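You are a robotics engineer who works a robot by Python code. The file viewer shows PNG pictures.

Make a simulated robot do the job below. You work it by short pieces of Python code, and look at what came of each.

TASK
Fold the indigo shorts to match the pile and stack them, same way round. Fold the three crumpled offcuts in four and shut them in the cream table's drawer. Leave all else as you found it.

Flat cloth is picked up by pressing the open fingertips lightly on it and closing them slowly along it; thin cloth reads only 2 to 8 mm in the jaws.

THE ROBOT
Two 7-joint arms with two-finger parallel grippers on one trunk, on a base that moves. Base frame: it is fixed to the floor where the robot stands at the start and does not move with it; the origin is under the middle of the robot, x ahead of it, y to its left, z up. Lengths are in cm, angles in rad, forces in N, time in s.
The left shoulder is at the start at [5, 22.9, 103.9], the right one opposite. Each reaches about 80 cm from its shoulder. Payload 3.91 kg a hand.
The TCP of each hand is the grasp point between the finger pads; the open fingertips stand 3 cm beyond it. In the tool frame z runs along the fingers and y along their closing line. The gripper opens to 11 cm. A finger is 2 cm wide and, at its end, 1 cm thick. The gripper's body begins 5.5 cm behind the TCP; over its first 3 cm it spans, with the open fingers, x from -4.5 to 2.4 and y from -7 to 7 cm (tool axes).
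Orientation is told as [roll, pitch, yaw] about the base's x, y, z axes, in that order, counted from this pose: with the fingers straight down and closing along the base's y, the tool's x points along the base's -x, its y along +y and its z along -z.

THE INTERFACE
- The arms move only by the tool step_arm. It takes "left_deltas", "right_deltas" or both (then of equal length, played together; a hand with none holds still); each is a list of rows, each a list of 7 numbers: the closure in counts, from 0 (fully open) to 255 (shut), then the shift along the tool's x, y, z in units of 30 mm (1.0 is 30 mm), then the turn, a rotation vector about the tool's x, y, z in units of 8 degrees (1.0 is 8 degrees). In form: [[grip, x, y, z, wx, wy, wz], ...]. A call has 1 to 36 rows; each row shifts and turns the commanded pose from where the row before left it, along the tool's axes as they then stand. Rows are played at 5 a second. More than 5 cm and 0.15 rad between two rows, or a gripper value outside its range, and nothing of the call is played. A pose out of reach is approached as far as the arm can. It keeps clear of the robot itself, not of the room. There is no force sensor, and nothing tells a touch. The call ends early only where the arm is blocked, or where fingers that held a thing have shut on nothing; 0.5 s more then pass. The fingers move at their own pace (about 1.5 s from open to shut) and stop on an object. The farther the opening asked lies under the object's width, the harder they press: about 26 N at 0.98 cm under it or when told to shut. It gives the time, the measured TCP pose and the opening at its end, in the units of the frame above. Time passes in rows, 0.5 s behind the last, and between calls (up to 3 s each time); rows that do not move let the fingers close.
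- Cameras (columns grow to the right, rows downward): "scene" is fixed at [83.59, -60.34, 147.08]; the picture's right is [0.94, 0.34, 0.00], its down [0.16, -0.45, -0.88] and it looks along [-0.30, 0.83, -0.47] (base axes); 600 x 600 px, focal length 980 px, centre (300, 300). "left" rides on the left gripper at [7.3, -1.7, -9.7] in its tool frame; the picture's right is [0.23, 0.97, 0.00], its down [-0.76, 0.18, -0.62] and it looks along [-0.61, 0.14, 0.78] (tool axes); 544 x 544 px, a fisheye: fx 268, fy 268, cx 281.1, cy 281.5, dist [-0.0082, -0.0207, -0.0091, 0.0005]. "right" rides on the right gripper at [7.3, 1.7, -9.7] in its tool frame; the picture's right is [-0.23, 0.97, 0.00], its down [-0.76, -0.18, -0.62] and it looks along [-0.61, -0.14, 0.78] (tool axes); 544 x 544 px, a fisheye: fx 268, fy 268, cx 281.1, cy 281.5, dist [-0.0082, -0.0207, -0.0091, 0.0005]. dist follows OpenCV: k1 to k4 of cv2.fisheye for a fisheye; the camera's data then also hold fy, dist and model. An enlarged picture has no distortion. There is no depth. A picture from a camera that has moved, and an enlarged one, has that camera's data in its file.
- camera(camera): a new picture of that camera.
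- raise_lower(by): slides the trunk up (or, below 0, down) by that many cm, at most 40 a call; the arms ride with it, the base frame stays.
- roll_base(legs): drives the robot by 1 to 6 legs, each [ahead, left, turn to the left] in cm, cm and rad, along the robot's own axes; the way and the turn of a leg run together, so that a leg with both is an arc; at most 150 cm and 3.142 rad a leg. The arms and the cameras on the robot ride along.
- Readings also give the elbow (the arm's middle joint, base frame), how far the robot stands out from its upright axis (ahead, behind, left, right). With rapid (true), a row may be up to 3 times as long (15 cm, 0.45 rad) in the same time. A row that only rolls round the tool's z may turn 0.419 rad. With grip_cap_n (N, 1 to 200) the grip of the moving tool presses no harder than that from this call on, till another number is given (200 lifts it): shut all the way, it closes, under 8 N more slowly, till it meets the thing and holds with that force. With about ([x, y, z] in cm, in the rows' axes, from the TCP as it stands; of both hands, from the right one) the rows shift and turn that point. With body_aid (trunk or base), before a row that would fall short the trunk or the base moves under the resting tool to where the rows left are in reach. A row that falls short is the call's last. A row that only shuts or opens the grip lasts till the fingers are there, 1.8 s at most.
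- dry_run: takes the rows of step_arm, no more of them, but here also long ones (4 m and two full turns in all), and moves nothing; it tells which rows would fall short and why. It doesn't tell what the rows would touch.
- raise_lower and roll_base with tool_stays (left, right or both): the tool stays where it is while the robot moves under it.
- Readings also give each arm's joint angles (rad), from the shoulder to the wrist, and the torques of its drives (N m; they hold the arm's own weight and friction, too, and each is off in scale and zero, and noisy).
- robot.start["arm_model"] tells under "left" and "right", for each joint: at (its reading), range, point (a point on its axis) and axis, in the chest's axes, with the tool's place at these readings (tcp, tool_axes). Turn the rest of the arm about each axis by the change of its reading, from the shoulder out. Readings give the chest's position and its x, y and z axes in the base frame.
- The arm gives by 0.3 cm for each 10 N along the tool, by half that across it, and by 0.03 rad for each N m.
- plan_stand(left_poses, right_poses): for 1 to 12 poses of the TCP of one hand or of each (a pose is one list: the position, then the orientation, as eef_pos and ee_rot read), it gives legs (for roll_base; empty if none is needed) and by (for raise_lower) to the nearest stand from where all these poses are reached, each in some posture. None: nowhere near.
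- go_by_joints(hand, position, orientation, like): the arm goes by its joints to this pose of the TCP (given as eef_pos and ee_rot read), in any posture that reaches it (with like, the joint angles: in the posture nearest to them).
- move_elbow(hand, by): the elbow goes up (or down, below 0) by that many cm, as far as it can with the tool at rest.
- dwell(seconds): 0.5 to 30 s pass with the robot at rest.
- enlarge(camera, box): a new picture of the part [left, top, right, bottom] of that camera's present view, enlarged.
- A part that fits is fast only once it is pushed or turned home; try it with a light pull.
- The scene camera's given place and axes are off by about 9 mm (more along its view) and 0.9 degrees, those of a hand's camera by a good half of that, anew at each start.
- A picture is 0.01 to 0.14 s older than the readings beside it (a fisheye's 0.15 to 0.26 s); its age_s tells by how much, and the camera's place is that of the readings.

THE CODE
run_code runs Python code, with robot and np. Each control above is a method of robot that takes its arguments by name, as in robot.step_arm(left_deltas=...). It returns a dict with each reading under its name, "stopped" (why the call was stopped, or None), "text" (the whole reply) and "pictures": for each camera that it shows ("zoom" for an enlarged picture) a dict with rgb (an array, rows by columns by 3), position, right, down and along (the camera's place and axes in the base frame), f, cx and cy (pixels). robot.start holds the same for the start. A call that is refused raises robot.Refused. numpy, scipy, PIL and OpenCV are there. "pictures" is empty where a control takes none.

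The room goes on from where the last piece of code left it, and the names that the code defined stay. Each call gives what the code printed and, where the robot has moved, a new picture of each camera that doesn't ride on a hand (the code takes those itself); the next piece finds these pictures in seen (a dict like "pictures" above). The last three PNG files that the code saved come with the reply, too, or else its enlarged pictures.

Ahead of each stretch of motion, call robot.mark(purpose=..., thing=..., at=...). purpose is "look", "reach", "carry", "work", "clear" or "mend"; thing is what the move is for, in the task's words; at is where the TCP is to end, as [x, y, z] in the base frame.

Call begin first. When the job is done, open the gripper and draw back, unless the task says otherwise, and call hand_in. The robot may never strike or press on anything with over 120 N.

Request:
begin()

```text
The code runs in /workdir/runs/start0.
time: 0.0
left_eef_pos: [39.56, 43.17, 100.95]
left_ee_rot: [0.007, -0.002, -0.002]
left_grip_width: 10.99
left_joint angles: [2.557, 1.269, -2.244, 1.709, 1.861, -1.817, 0.377]
left_joint torques: [10.5, -8.77, 5.16, -2.4, 0.06, -0.24, 0.03]
left_elbow: [11.89, 51.99, 112.09]
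right_eef_pos: [34.34, 6.73, 97.57]
right_ee_rot: [0.0, -0.003, -0.002]
right_grip_width: 10.99
right_joint angles: [1.852, 0.07, -1.445, 1.688, 1.866, -1.677, 1.651]
right_joint torques: [14.4, 3.57, 5.95, -1.16, -0.02, 0.18, 0.15]
right_elbow: [34.81, -23.1, 112.8]
trunk travel left (down, up): [-25.9, 24.4]
robot x, y, heading: [-0.38, -0.02, -0.001]
stands out: [44.0, 30.0, 58.0, 30.0]
chest position: [0.01, -0.01, 103.88]
chest axes: [[1.0, 0.0, 0.0], [0.0, 1.0, 0.0], [0.0, 0.0, 1.0]]
at 0 s; pictures: scene
```

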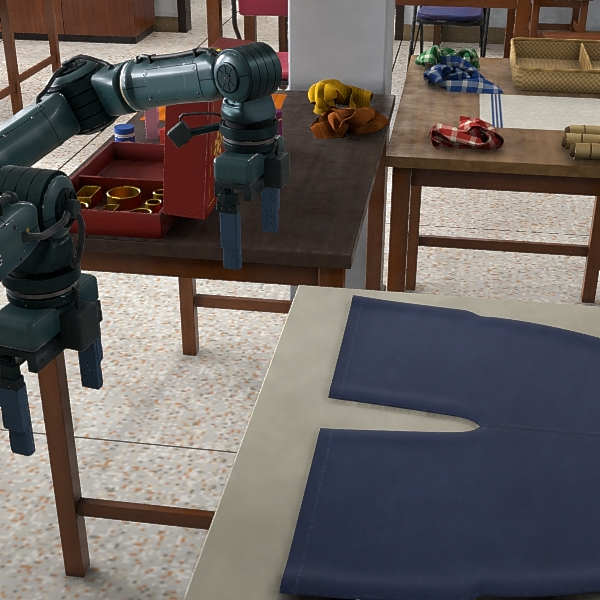

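```python
from PIL import Image
import cv2, json
print({k:(v if k not in('pictures','arm_model','text') else '..') for k,v in robot.start.items()})
print(robot.start['arm_model'])
def save(p,name,scale=1):
    im=Image.fromarray(p['rgb'])
    if scale!=1: im=im.resize((int(im.width*scale),int(im.height*scale)),Image.LANCZOS)
    im.save(name)
L=robot.camera(camera='left'); R=robot.camera(camera='right')
pl=L['pictures']['left']; pr=R['pictures']['right']
print({k:v for k,v in pl.items() if k!='rgb'})
print({k:v for k,v in robot.start['pictures']['scene'].items() if k!='rgb'})
save(pl,'l.png',1.7);save(pr,'r.png',1.7)
```

```text
{'stopped': None, 'text': '..', 'time': 0.0, 'left_eef_pos': [39.56, 43.17, 100.95], 'left_ee_rot': [0.007, -0.002, -0.002], 'left_grip_width': 10.99, 'left_joint angles': [2.557, 1.269, -2.244, 1.709, 1.861, -1.817, 0.377], 'left_joint torques': [10.5, -8.77, 5.16, -2.4, 0.06, -0.24, 0.03], 'left_elbow': [11.89, 51.99, 112.09], 'right_eef_pos': [34.34, 6.73, 97.57], 'right_ee_rot': [0.0, -0.003, -0.002], 'right_grip_width': 10.99, 'right_joint angles': [1.852, 0.07, -1.445, 1.688, 1.866, -1.677, 1.651], 'right_joint torques': [14.4, 3.57, 5.95, -1.16, -0.02, 0.18, 0.15], 'right_elbow': [34.81, -23.1, 112.8], 'trunk travel left (down, up)': [-25.9, 24.4], 'robot x, y, heading': [-0.38, -0.02, -0.001], 'stands out': [44.0, 30.0, 58.0, 30.0], 'chest position': [0.01, -0.01, 103.88], 'chest axes': [[1.0, 0.0, 0.0], [0.0, 1.0, 0.0], [0.0, 0.0, 1.0]], 'pictures': '..', 'arm_model': '..'}
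{'left': {'at': [2.55726, 1.26885, -2.24467, 1.70798, 1.85982, -1.81602, 0.37734], 'range': [[-1.15192, 2.96706], [-0.40143, 2.56563], [-2.56563, 2.56563], [0.03491, 2.51327], [-2.86234, 2.86234], [-2.00713, 2.00713], [-3.00197, 3.00197]], 'point': [[5.0, 16.46, 0.0], [5.0, 22.9, 0.0], [6.53, 31.78, 2.31], [11.95, 52.03, 8.24], [21.18, 50.4, 11.13], [39.55, 43.04, 16.06], [39.56, 43.08, 10.56]], 'axis': [[0.0, -1.0, 0.0], [-0.8341, 0.0, 0.5517], [-0.164, -0.9548, -0.248], [0.3231, 0.1856, -0.928], [-0.9009, 0.3608, -0.2415], [-0.3701, -0.929, -0.0074], [-0.0015, -0.0074, 1.0]], 'slides': [False, False, False, False, False, False, False], 'tcp': [39.58, 43.18, -2.94], 'tool_axes': [[-1.0, 0.0018, -0.0014], [0.0018, 1.0, 0.0074], [0.0015, 0.0074, -1.0]]}, 'right': {'at': [1.85197, 0.07051, -1.44461, 1.68738, 1.86506, -1.67761, 1.65161], 'range': [[-1.15192, 2.96706], [-0.40143, 2.56563], [-2.56563, 2.56563], [0.03491, 2.51327], [-2.86234, 2.86234], [-2.00713, 2.00713], [-3.00197, 3.00197]], 'point': [[5.0, -16.46, 0.0], [5.0, -22.9, 0.0], [13.91, -23.56, 2.57], [34.77, -23.11, 8.86], [35.92, -13.5, 10.47], [34.3, 6.72, 12.66], [34.32, 6.72, 7.16]], 'axis': [[0.0, -1.0, 0.0], [0.2775, 0.0, -0.9607], [0.9583, -0.0705, 0.2768], [-0.2838, -0.1255, 0.9506], [-0.0794, 0.9911, 0.1071], [0.9968, 0.0796, 0.003], [0.0029, 0.0007, -1.0]], 'slides': [False, False, False, False, False, False, False], 'tcp': [34.36, 6.73, -6.34], 'tool_axes': [[-1.0, 0.0012, -0.0029], [0.0012, 1.0, 0.0007], [0.0029, 0.0007, -1.0]]}}
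{'position': array([ 32.24,  41.4 , 110.69]), 'right': array([-0.2259,  0.9741,  0.0053]), 'down': array([0.7614, 0.1732, 0.6248]), 'along': array([ 0.6077,  0.1452, -0.7808]), 'f': 268.0, 'cx': 281.1, 'cy': 281.5, 'fy': 268.0, 'dist': array([-0.0082, -0.0207, -0.0091,  0.0005]), 'model': 'fisheye', 'age_s': 0.165}
{'position': array([ 83.59, -60.34, 147.08]), 'right': array([0.9403, 0.3403, 0.    ]), 'down': array([ 0.1614, -0.4459, -0.8804]), 'along': array([-0.2996,  0.8279, -0.4742]), 'f': 979.9, 'cx': 300.0, 'cy': 300.0, 'age_s': 0.109}
at 0 s; pictures: l.png, r.png
```

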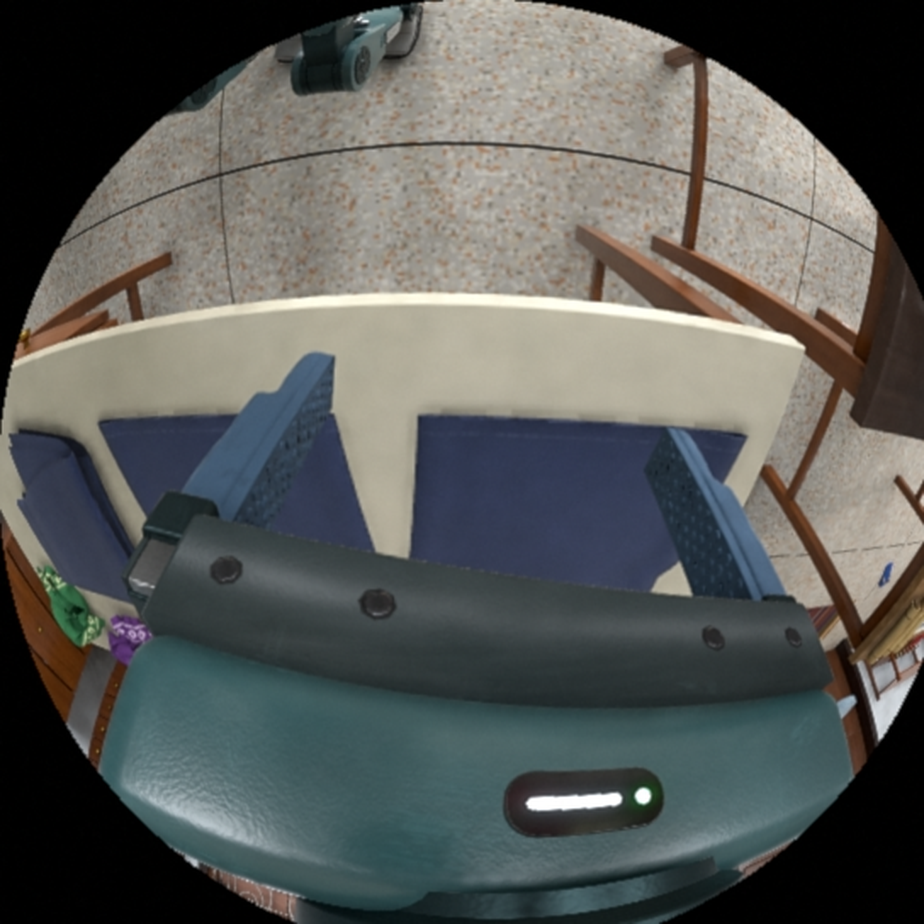

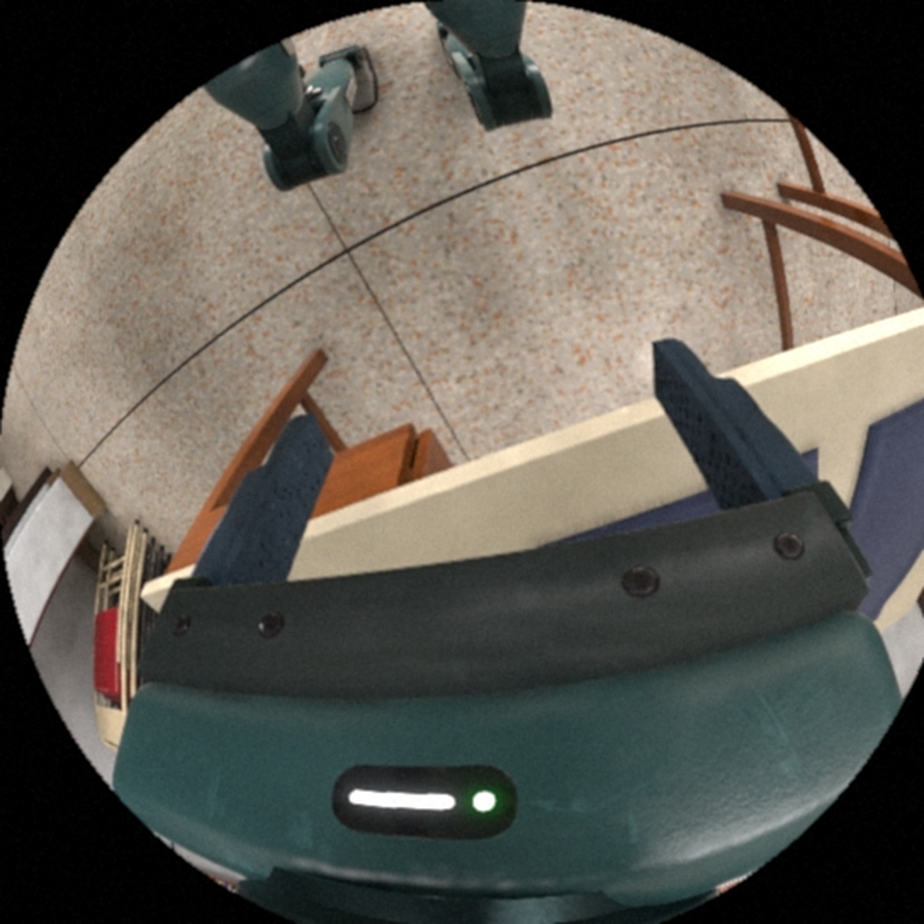

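```python
from scipy.spatial.transform import Rotation as Rot
def ray(p,u,v):
    x=(u-p['cx'])/p['f']; y=(v-p['cy'])/p.get('fy',p['f'])
    if p.get('model')=='fisheye':
        td=np.hypot(x,y); k=p['dist']; t=td
        for _ in range(20):
            f=t*(1+k[0]*t**2+k[1]*t**4+k[2]*t**6+k[3]*t**8)-td
            t-=f/(1+3*k[0]*t**2+5*k[1]*t**4+7*k[2]*t**6+9*k[3]*t**8)
        s=np.sin(t)/max(td,1e-9); d=np.array([x*s,y*s,np.cos(t)])
    else: d=np.array([x,y,1.])
    w=d[0]*np.array(p['right'])+d[1]*np.array(p['down'])+d[2]*np.array(p['along'])
    return w/np.linalg.norm(w)
def onz(p,u,v,z):
    d=ray(p,u,v); o=np.array(p['position']); return o+d*(z-o[2])/d[2]
def proj(p,P):
    P=np.asarray(P,float); q=P-np.array(p['position'])
    x=q@np.array(p['right']); y=q@np.array(p['down']); z=q@np.array(p['along'])
    if p.get('model')=='fisheye':
        r=np.hypot(x,y); t=np.arctan2(r,z); k=p['dist']
        td=t*(1+k[0]*t**2+k[1]*t**4+k[2]*t**6+k[3]*t**8)
        s=np.where(t<1.45,td/np.maximum(r,1e-9),1e3)
        return np.stack([p['cx']+p['f']*x*s,p['cy']+p.get('fy',p['f'])*y*s],-1)
    z=np.where(z>0.1,z,1e-6)
    return np.stack([p['cx']+p['f']*x/z,p['cy']+p['f']*y/z],-1)
def tri(*obs):
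    A=np.zeros((3,3));b=np.zeros(3);rs=[]
    for p,u,v in obs:
        d=ray(p,u,v);o=np.array(p['position']);M=np.eye(3)-np.outer(d,d);A+=M;b+=M@o;rs.append((o,M))
    X=np.linalg.solve(A,b); return X.round(2),[round(float(np.linalg.norm(M@(X-o))),2) for o,M in rs]
def ortho(p,z,xr,yr,s=10,name=None,grid=10,pts=None):
    # top view: up = +x, left = +y
    xs=np.arange(xr[1],xr[0],-1/s); ys=np.arange(yr[1],yr[0],-1/s)
    X,Y=np.meshgrid(xs,ys,indexing='ij'); P=np.stack([X,Y,np.full_like(X,z)],-1)
    uv=proj(p,P).astype(np.float32)
    im=cv2.remap(p['rgb'],uv[...,0],uv[...,1],cv2.INTER_CUBIC)
    im=np.ascontiguousarray(im)
    if grid:
        ov=im.copy()
        for x in np.arange(np.ceil(xr[0]/grid)*grid,xr[1],grid):
            r=int(round((xr[1]-x)*s)); cv2.line(ov,(0,r),(im.shape[1],r),(255,255,0),1); cv2.putText(im,f'{x:.0f}',(2,r-2),0,0.45,(255,0,0),1);cv2.putText(ov,f'{x:.0f}',(2,r-2),0,0.45,(255,0,0),1)
        for y in np.arange(np.ceil(yr[0]/grid)*grid,yr[1],grid):
            c=int(round((yr[1]-y)*s)); cv2.line(ov,(c,0),(c,im.shape[0]),(255,255,0),1); cv2.putText(im,f'{y:.0f}',(c+2,12),0,0.45,(255,0,0),1);cv2.putText(ov,f'{y:.0f}',(c+2,12),0,0.45,(255,0,0),1)
        im=cv2.addWeighted(im,0.7,ov,0.3,0)
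    if pts is not None:
        for q in pts: cv2.circle(im,(int(round((yr[1]-q[1])*s)),int(round((xr[1]-q[0])*s))),4,(255,0,0),1)
    if name: Image.fromarray(im).save(name)
    return im
ps=robot.start['pictures']['scene']
k=1/1.7
print('table corner',tri((ps,298,286),(pl,805*k,346*k)))
print('hem outer L',tri((ps,353,296),(pl,746*k,435*k)))
print('hem inner L',tri((ps,329,397),(pl,418*k,415*k)))
print('hem inner R',tri((ps,319,429),(pl,333*k,414*k)))
print('hem outer R',tri((ps,279,592),(pl,98*k,421*k)))
save(ps,'s.png',1.7)
```

```text
table corner (array([35.24, 76.07, 73.09]), [1.74, 1.74])
hem outer L (array([46.05, 71.43, 75.86]), [1.91, 1.91])
hem inner L (array([52.01, 40.5 , 76.6 ]), [1.02, 1.02])
hem inner R (array([53.25, 33.05, 76.85]), [1.04, 1.04])
hem outer R (array([58.54,  4.49, 78.01]), [0.53, 0.53])
at 0 s; pictures: s.png
```

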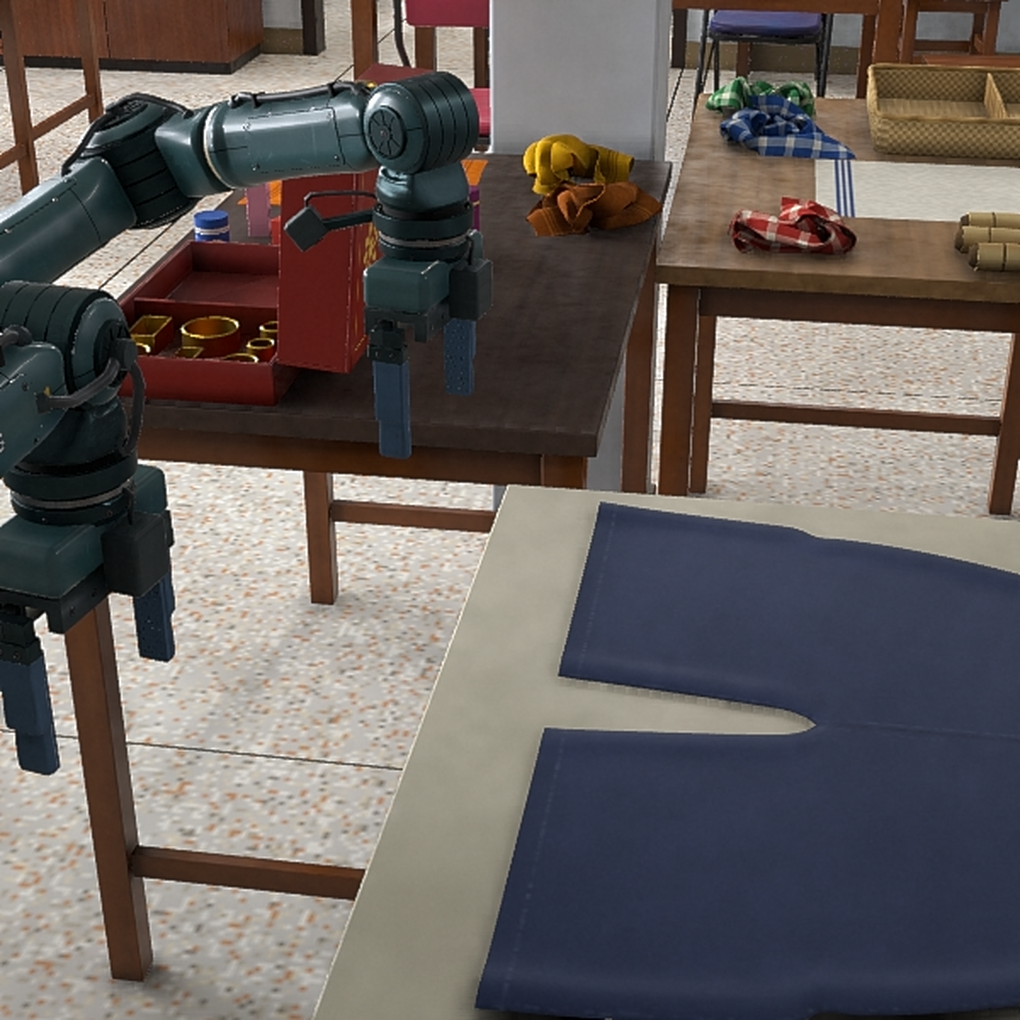

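```python
a=ortho(ps,76,(20,130),(-70,90),s=5)
b=ortho(pl,76,(20,130),(-70,90),s=5)
c=ortho(pr,76,(20,130),(-70,90),s=5)
Image.fromarray(np.vstack([a,b,c])).save('o.png')
z=robot.enlarge(camera='left',box=[0,230,150,420])['pictures']['zoom']
print({k:v for k,v in z.items() if k!='rgb'}, z['rgb'].shape)
Image.fromarray(z['rgb'][::-1,::-1]).save('z1.png')
z2=robot.enlarge(camera='right',box=[90,190,300,370])['pictures']['zoom']
Image.fromarray(z2['rgb'][::-1,::-1]).save('z2.png')
```

```text
{'position': array([ 32.24,  41.4 , 110.69]), 'right': array([-0.2259,  0.9741,  0.0053]), 'down': array([0.7614, 0.1732, 0.6248]), 'along': array([ 0.6077,  0.1452, -0.7808]), 'f': 126.8, 'cx': 271.8, 'cy': 271.8, 'age_s': 0.165} (544, 544, 3)
at 0 s; pictures: o.png, z1.png, z2.png
```

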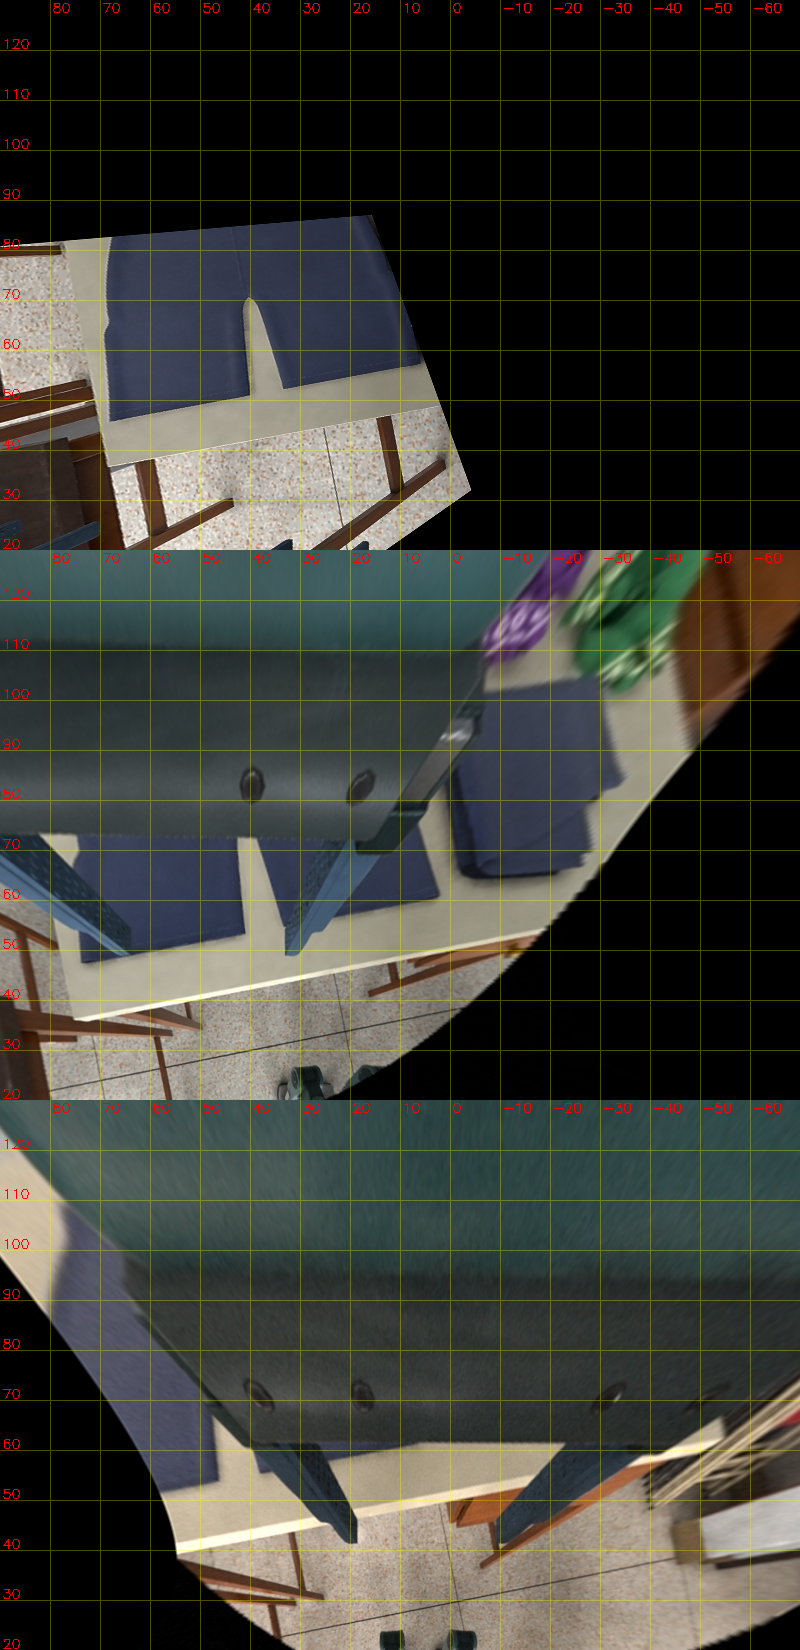

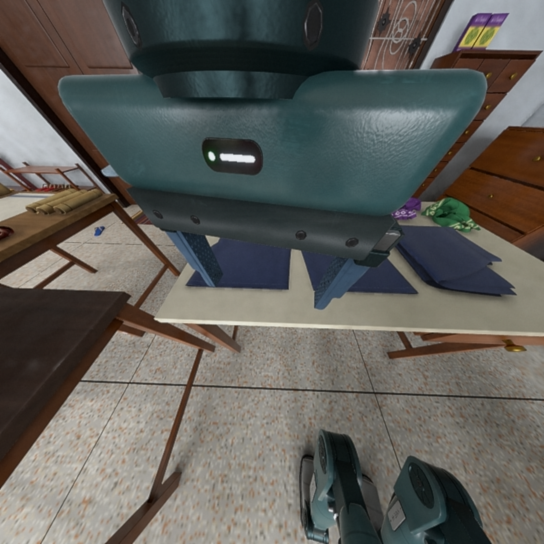

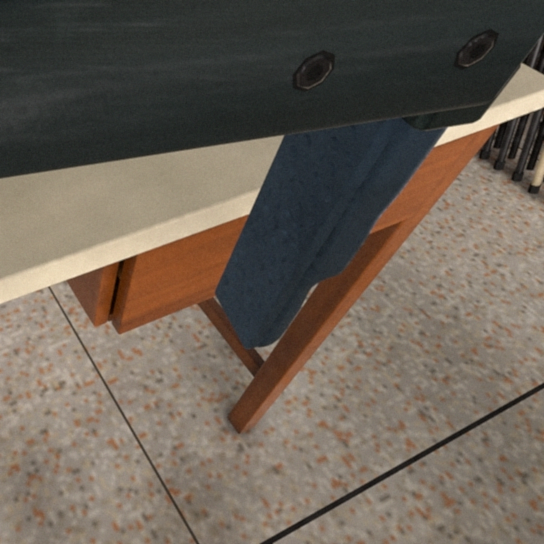

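```python
def zoom(cam,box,name=None,flip=True,scale=1.7):
    z=robot.enlarge(camera=cam,box=[int(b) for b in box])['pictures']['zoom']
    if name:
        a=z['rgb'][::-1,::-1] if flip else z['rgb']
        im=Image.fromarray(np.ascontiguousarray(a)); im.resize((int(im.width*scale),int(im.height*scale)),Image.LANCZOS).save(name)
    return z
za=zoom('left',[4,245,104,345],'z1.png'); print(za['f'])
zb=zoom('left',[22,320,102,400],'z2.png'); print(zb['f'])
print('inner L',tri((pr,870*k,427*k),(pl,418*k,415*k)))
print('inner R',tri((pr,817*k,450*k),(pl,333*k,414*k)))
zc=zoom('scene',[400,30,600,230],'z3.png',flip=False)
```

```text
226.3
276.0
inner L (array([50.44, 41.12, 80.53]), [0.16, 0.16])
inner R (array([52.14, 34.28, 80.03]), [0.07, 0.07])
at 0 s; pictures: z1.png, z2.png, z3.png
```

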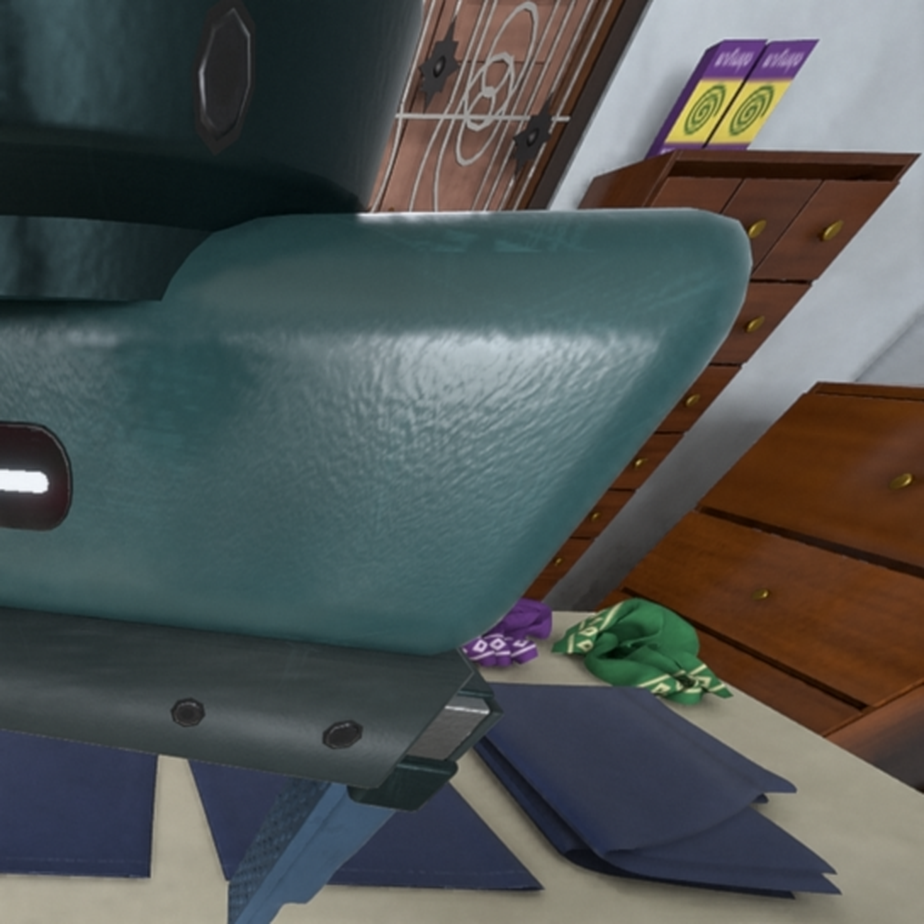

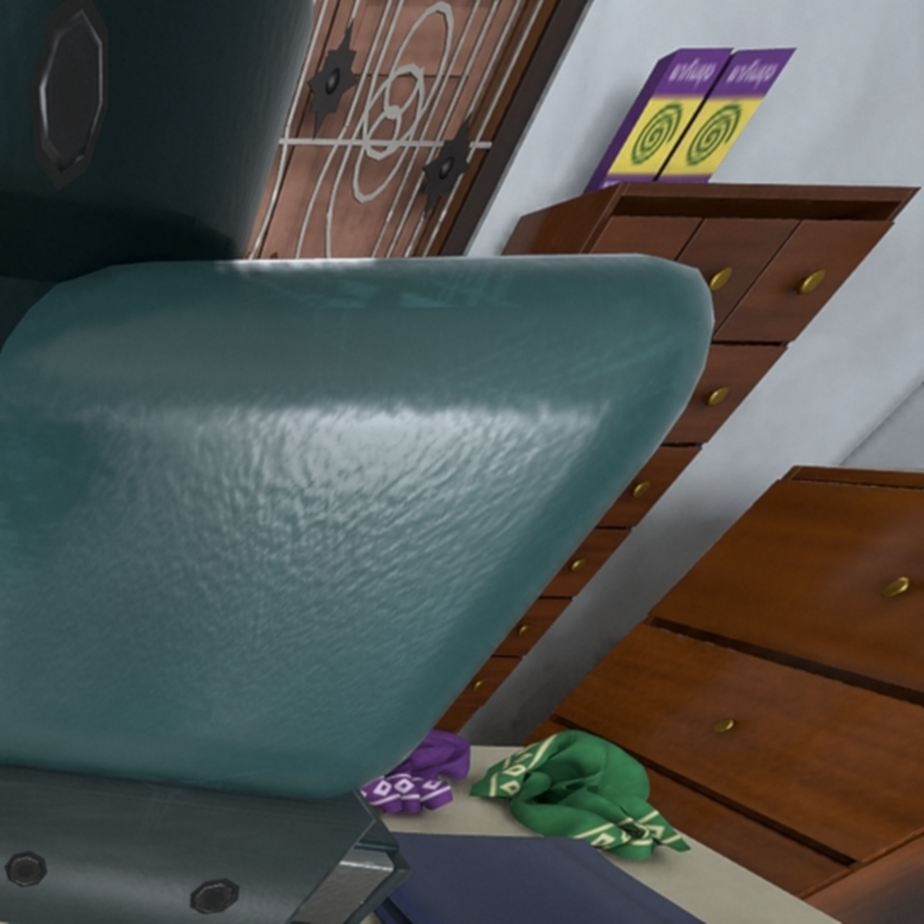

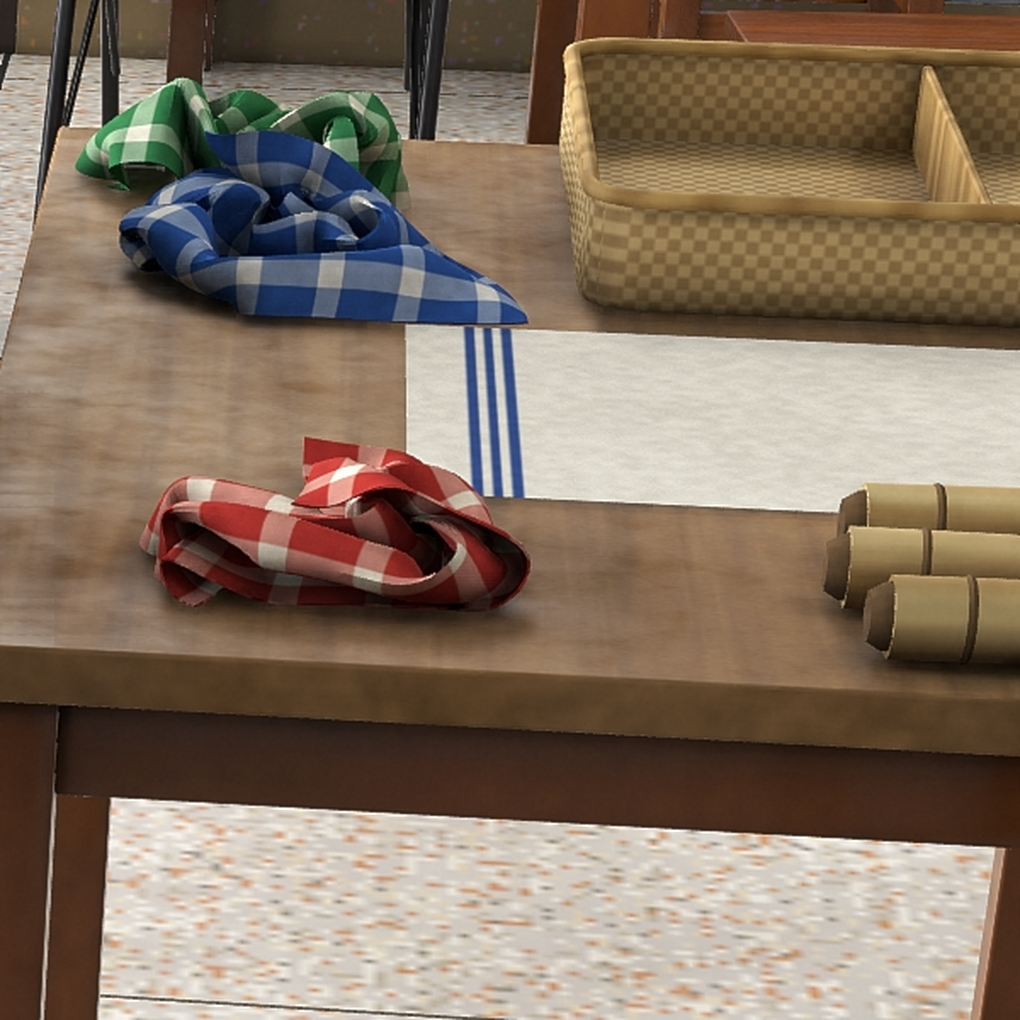

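```python
from scipy.spatial.transform import Slerp
from scipy.interpolate import PchipInterpolator
R0=Rot.from_matrix(np.diag([-1.,1,-1]))
def RE(e): return Rot.from_euler('xyz',e)*R0
def ER(R): return (R*R0.inv()).as_euler('xyz')
S={'last':robot.start}
G={'left':0,'right':0}
def upd(r,show=True):
    S['last']=r
    if show:
        print('t',r['time'],'stopped',r['stopped'],'base',r['robot x, y, heading'],'chest z',r['chest position'][2])
        for h in('left','right'): print(' ',h,r[h+'_eef_pos'],r[h+'_ee_rot'],'w',r[h+'_grip_width'],'elb',r[h+'_elbow'])
    return r
def cur(h):
    r=S['last']; return np.array(r[h+'_eef_pos'],float),RE(r[h+'_ee_rot'])
def rows_from(h,poses,start=None):
    p,R=start if start else cur(h); out=[]
    for q,Q,g in poses:
        d=R.inv().apply(np.array(q)-p)/3.0; w=(R.inv()*Q).as_rotvec()/np.radians(8)
        out.append([float(np.clip(g,0,255))]+[float(x) for x in d]+[float(x) for x in w]); p,R=np.array(q,float),Q
    return out
def ease(n,a=0.3):
    t=(np.arange(n)+0.5)/n; v=np.minimum(1,np.minimum(t,1-t)/a*0.85+0.15); s=np.cumsum(v); return s/s[-1]
def path(h,wps,n=None,v=3.5,w=0.12,start=None,g0=None,a=0.25):
    # wps: list of (pos,Rot or None,grip or None); smooth path through them
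    p,R=start if start else cur(h); g=G[h] if g0 is None else g0
    P=[p];Q=[R];Gs=[g]
    for q,r_,gg in wps:
        P.append(np.array(q,float));Q.append(r_ if r_ is not None else Q[-1]);Gs.append(gg if gg is not None else Gs[-1])
    c=[0]
    for i in range(1,len(P)):
        c.append(c[-1]+max(np.linalg.norm(P[i]-P[i-1])/v,(Q[i-1].inv()*Q[i]).magnitude()/w,0.05))
    c=np.array(c)
    if n is None: n=max(2,int(np.ceil(c[-1]*1.3)))
    s=np.clip(ease(n,a)*c[-1],0,c[-1])
    f=PchipInterpolator(c,np.array(P)); sl=Slerp(c,Rot.concatenate(Q))
    return [(f(x),sl(x),float(np.interp(x,c,Gs))) for x in s]
def both(lw,rw,**kw):
    n=kw.pop('n',None) or max(len(path('left',lw,**kw)),len(path('right',rw,**kw)))
    return path('left',lw,n=n,**kw),path('right',rw,n=n,**kw)
def dry(left=None,right=None,full=False):
    kw={}
    for h,ps_ in(('left',left),('right',right)):
        if ps_:
            if len(ps_)>36: ps_=[ps_[i] for i in np.linspace(0,len(ps_)-1,36).round().astype(int)]
            kw[h+'_deltas']=rows_from(h,ps_)
    r=robot.dry_run(**kw); print(r['text'][:1500]); return r
def play(left=None,right=None,show=True,**opt):
    rows={}
    if left: rows['left']=rows_from('left',left)
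    if right: rows['right']=rows_from('right',right)
    n=max(len(x) for x in rows.values())
    for h in rows:
        while len(rows[h])<n: rows[h].append([rows[h][-1][0],0,0,0,0,0,0])
    for i in range(0,n,36):
        r=robot.step_arm(**{h+'_deltas':rows[h][i:i+36] for h in rows},**opt)
        for h in rows: G[h]=rows[h][min(i+35,n-1)][0]
        S['last']=r
        if r['stopped']: print(r['text']); break
    return upd(r,show)
TH=0.193
l,r_=both([([52,36,120],RE([0,-0.55,TH]),0)],[([56,-14,120],RE([0,-0.55,TH]),0)])
print(len(l)); d=dry(l,r_); print(d.keys())
```

```text
14
every row is in reach
dict_keys(['stopped', 'text', 'every row is in reach', 'pictures'])
at 0 s; pictures: scene
```

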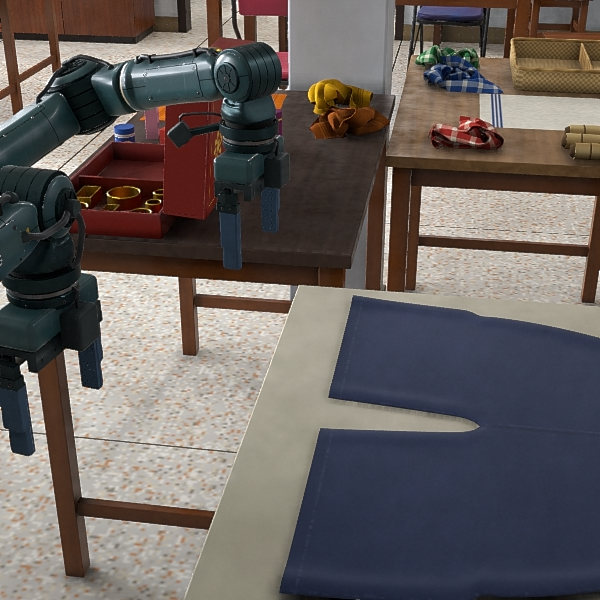

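```python
robot.mark(purpose='look',thing='the pile, the indigo shorts and the offcuts',at=[56,-14,120])
r=play(l,r_)
def cams():
    a=robot.camera(camera='left')['pictures']['left']; b=robot.camera(camera='right')['pictures']['right']; return a,b
def savef(p,name,scale=1.7):
    im=Image.fromarray(np.ascontiguousarray(p['rgb'][::-1,::-1])); im.resize((int(im.width*scale),int(im.height*scale)),Image.LANCZOS).save(name)
pl1,pr1=cams(); savef(pl1,'l.png'); savef(pr1,'r.png')
```

```text
t 3.2 stopped None base [-0.38, -0.02, -0.001] chest z 103.9
  left [52.09, 35.98, 119.99] [0.001, -0.55, 0.192] w 10.99 elb [17.79, 44.39, 122.29]
  right [56.06, -14.0, 120.01] [0.0, -0.546, 0.195] w 10.99 elb [29.79, -34.09, 118.93]
at 3 s; pictures: scene, l.png, r.png
```

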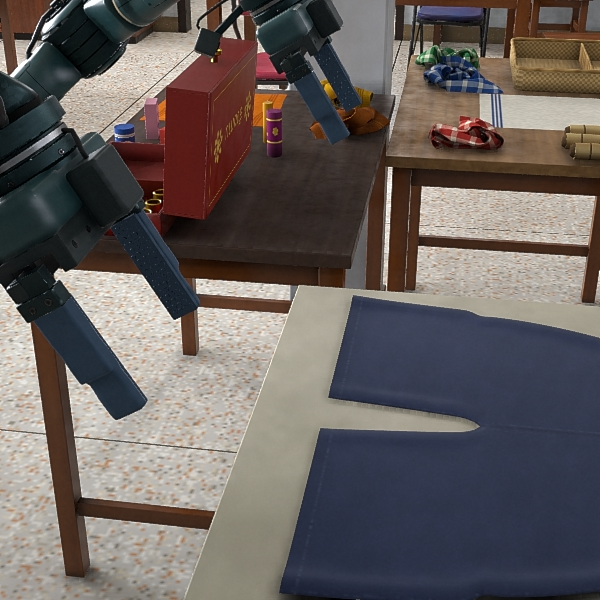

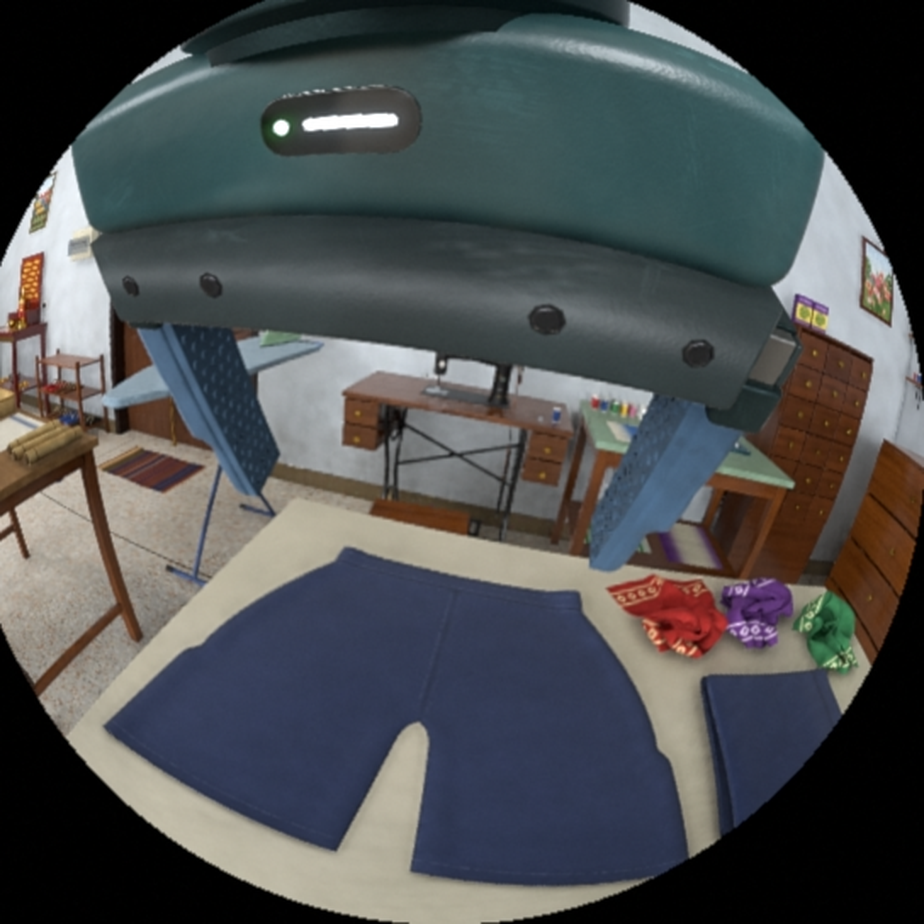

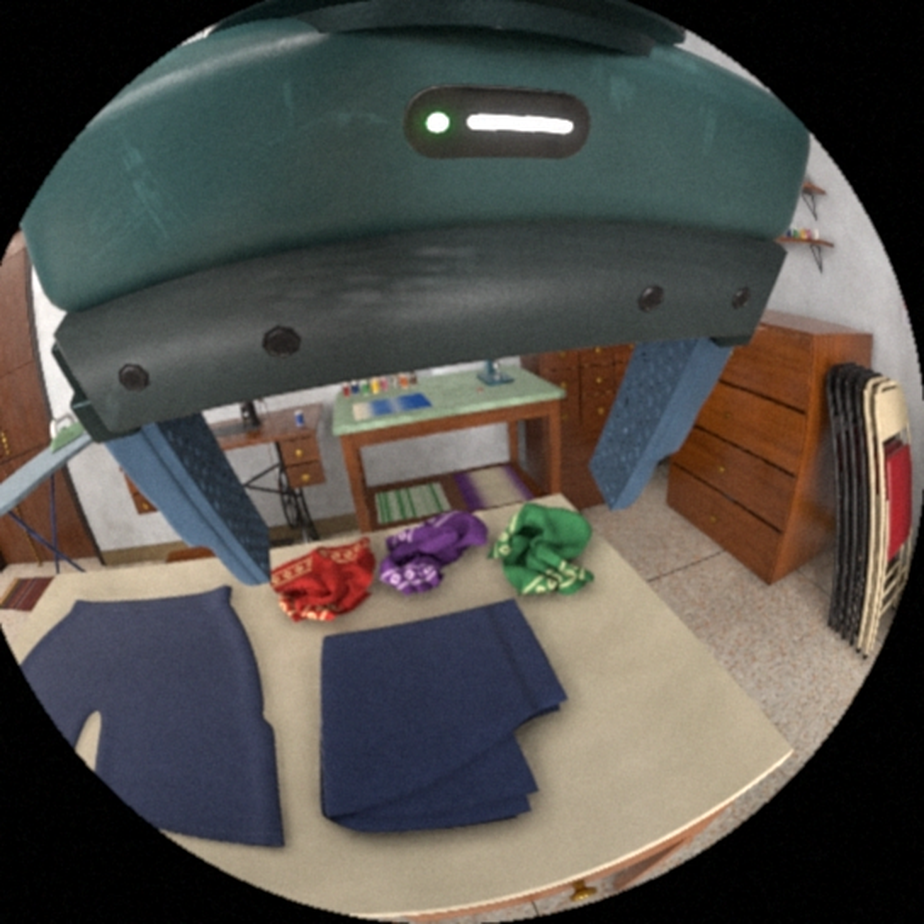

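```python
def F(u,v,s=1.7): return (543-((u+0.5)/s-0.5),543-((v+0.5)/s-0.5))   # flipped, scaled picture -> raw pixel
def fbox(u0,v0,u1,v1,s=1.7):
    a=F(u1,v1,s);b=F(u0,v0,s); return [a[0],a[1],b[0],b[1]]
print('waist L',tri((pl1,*F(347,548)),(pr1,*F(77,601))))
print('waist R',tri((pl1,*F(579,594)),(pr1,*F(229,586))))
print('crotch',tri((pl1,*F(418,722)),(pr1,*F(97,711))))
print('pile far L',tri((pl1,*F(704,677)),(pr1,*F(323,637))))
print('pile far R',tri((pl1,*F(826,670)),(pr1,*F(514,600))))
print('hem inner L',tri((pl1,*F(337,851)),(pl,418*k,415*k),(pr,870*k,427*k)))
print('hem inner R',tri((pl1,*F(412,871)),(pl,333*k,414*k),(pr,817*k,450*k)))
print('hem outer L',tri((pl1,*F(104,726)),(pl,746*k,435*k)))
print('hem outer R',tri((pr1,*F(284,847)),(pl,98*k,421*k)))
zp=zoom('right',fbox(310,585,580,855),'z1.png')
zo=zoom('right',fbox(270,380,600,710),'z2.png')
zs=zoom('left',fbox(250,520,620,890),'z3.png')
print(zp['f'],zo['f'],zs['f'])
```

```text
waist L (array([93.78, 65.81, 81.34]), [0.3, 0.3])
waist R (array([101.65,  28.43,  81.41]), [0.13, 0.13])
crotch (array([69.37, 41.4 , 80.45]), [0.33, 0.33])
pile far L (array([88.73,  7.39, 81.79]), [0.05, 0.05])
pile far R (array([ 94.13, -19.29,  81.63]), [0.16, 0.16])
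hem inner L (array([50.61, 41.07, 80.43]), [0.27, 0.07, 0.3])
hem inner R (array([52.18, 34.23, 80.01]), [0.11, 0.05, 0.12])
hem outer L (array([45.13, 68.51, 81.34]), [0.07, 0.07])
hem outer R (array([57.22,  6.75, 79.83]), [0.28, 0.28])
491.7 620.5 187.7
at 3 s; pictures: z1.png, z2.png, z3.png
```

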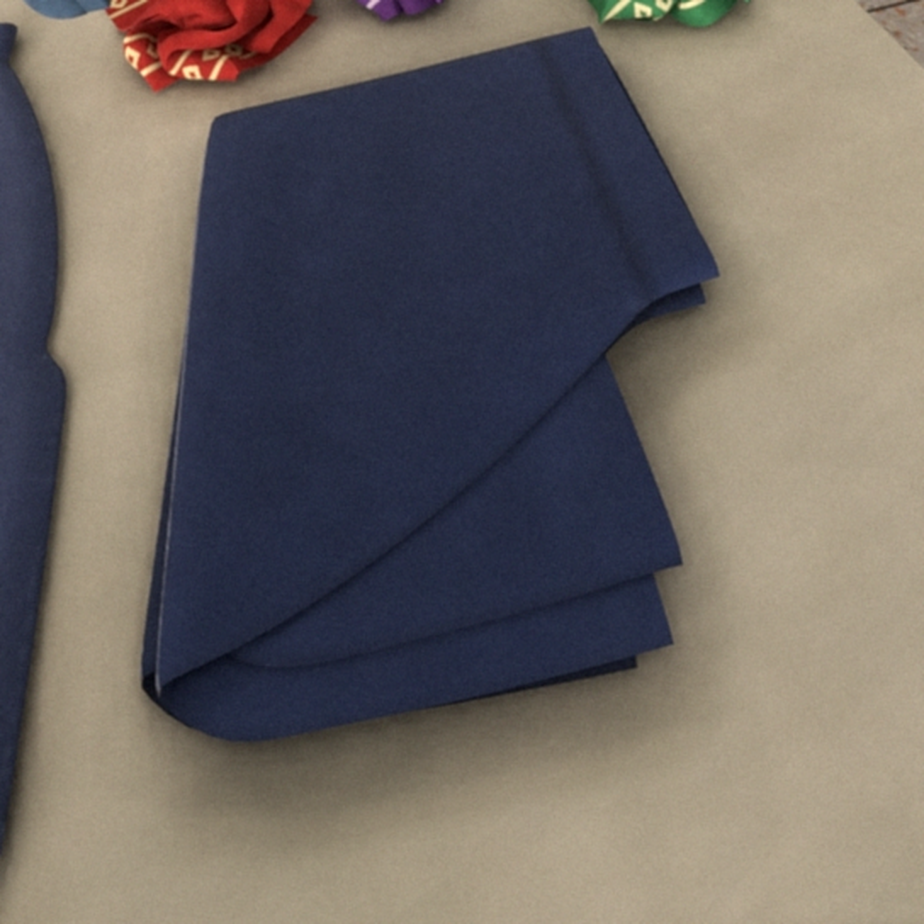

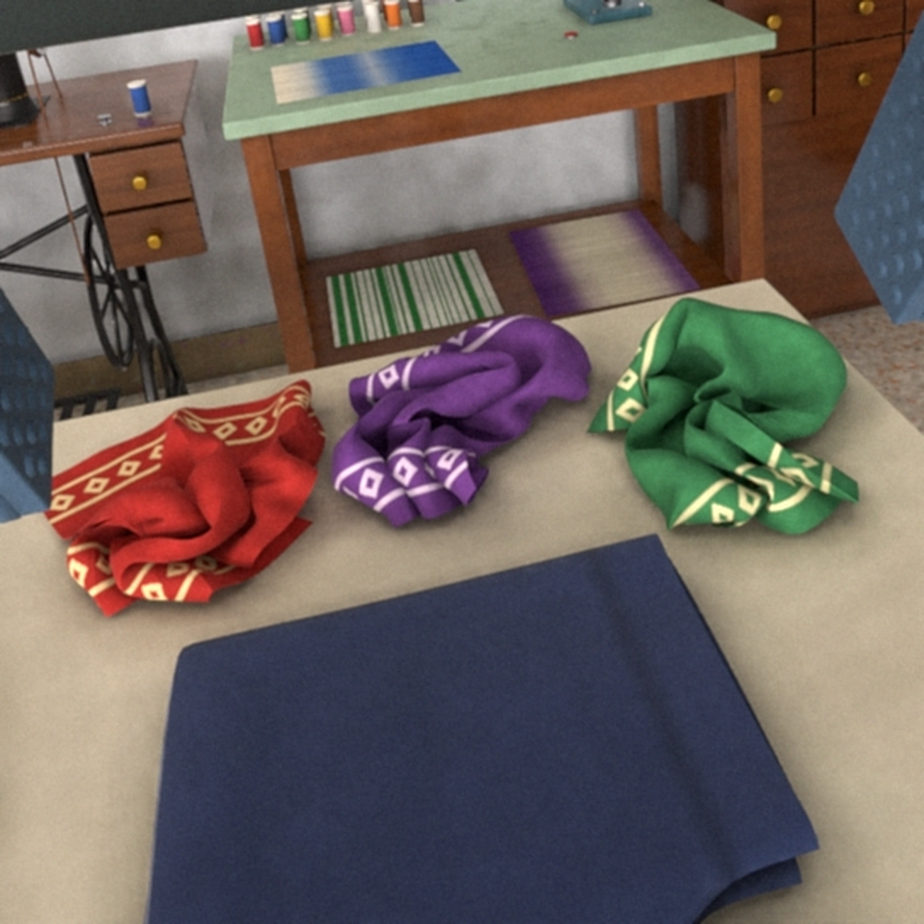

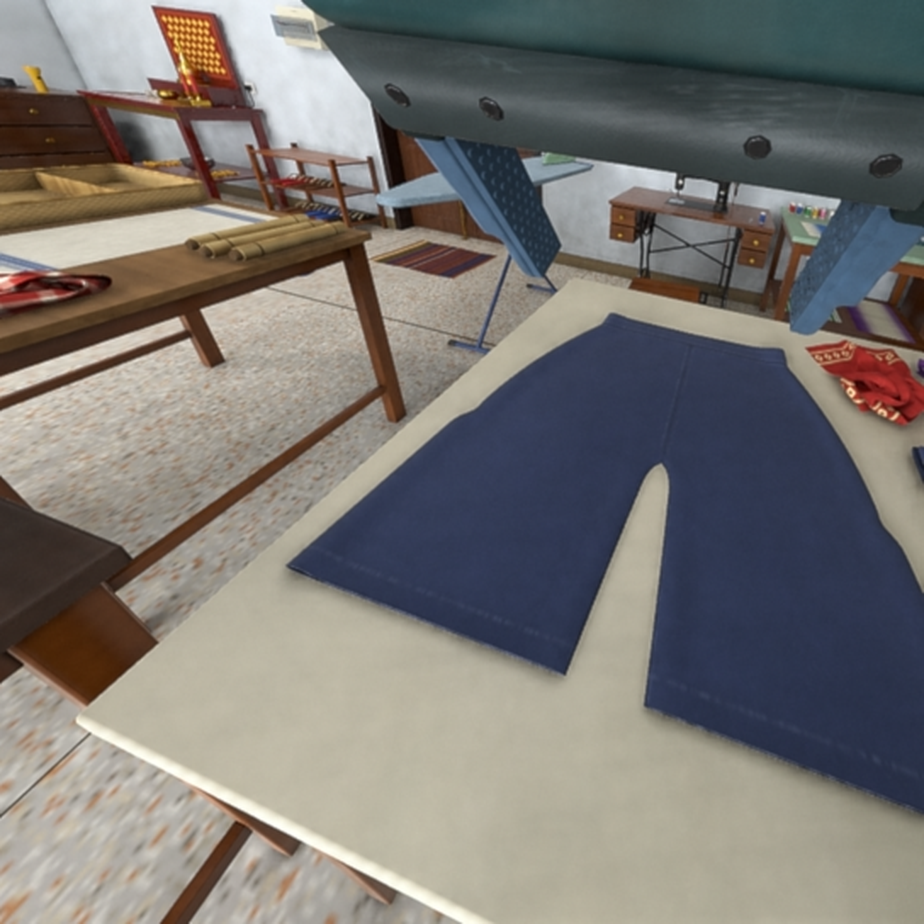

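```python
def T2B(q):
    q=np.asarray(q,float); c,s=np.cos(TH),np.sin(TH)
    return np.stack([c*q[...,0]-s*q[...,1],s*q[...,0]+c*q[...,1],q[...,2]],-1)
def B2T(q):
    q=np.asarray(q,float); c,s=np.cos(TH),np.sin(TH)
    return np.stack([c*q[...,0]+s*q[...,1],-s*q[...,0]+c*q[...,1],q[...,2]],-1)
def orthoT(p,z,xr,yr,s=10,name=None,grid=10,pts=None,gain=1.0):
    xs=xr[1]-np.arange(int((xr[1]-xr[0])*s))/s; ys=yr[1]-np.arange(int((yr[1]-yr[0])*s))/s
    X,Y=np.meshgrid(xs,ys,indexing='ij'); P=T2B(np.stack([X,Y,np.full_like(X,z)],-1))
    im=None
    for pp in (p if isinstance(p,list) else [p]):
        uv=np.clip(proj(pp,P),-1e4,1e4).astype(np.float32)
        i2=cv2.remap(np.ascontiguousarray(pp['rgb']),uv[...,0],uv[...,1],cv2.INTER_CUBIC)
        if im is None: im=i2
        else:
            m=(uv[...,0]>1)&(uv[...,1]>1)&(uv[...,0]<pp['rgb'].shape[1]-2)&(uv[...,1]<pp['rgb'].shape[0]-2)&(i2.sum(-1)>6); im[m]=i2[m]
    if gain!=1: im=(255*(im/255.)**(1/gain)).astype(np.uint8)
    im=np.ascontiguousarray(im)
    if grid:
        ov=im.copy(); tx=[]
        for x in np.arange(np.ceil(xr[0]/grid)*grid,xr[1],grid):
            r=int(round((xr[1]-x)*s)); cv2.line(ov,(0,r),(im.shape[1],r),(0,255,255),1); tx.append((f'{x:.0f}',(2,r-2)))
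        for y in np.arange(np.ceil(yr[0]/grid)*grid,yr[1],grid):
            c=int(round((yr[1]-y)*s)); cv2.line(ov,(c,0),(c,im.shape[0]),(0,255,255),1); tx.append((f'{y:.0f}',(c+2,12)))
        im=cv2.addWeighted(im,0.75,ov,0.25,0)
        for t,o in tx: cv2.putText(im,t,o,0,0.45,(255,0,0),1)
    if pts is not None:
        for q in pts: cv2.circle(im,(int(round((yr[1]-q[1])*s)),int(round((xr[1]-q[0])*s))),4,(255,255,0),1)
    if name: Image.fromarray(im).save(name)
    return im
orthoT([pl1,zs],80.3,(40,125),(-30,70),s=10,name='o1.png',gain=1.3)
orthoT([pr1,zo,zp],81,(40,125),(-70,30),s=10,name='o2.png',gain=1.3);
```

```text
at 3 s; pictures: o1.png, o2.png
```

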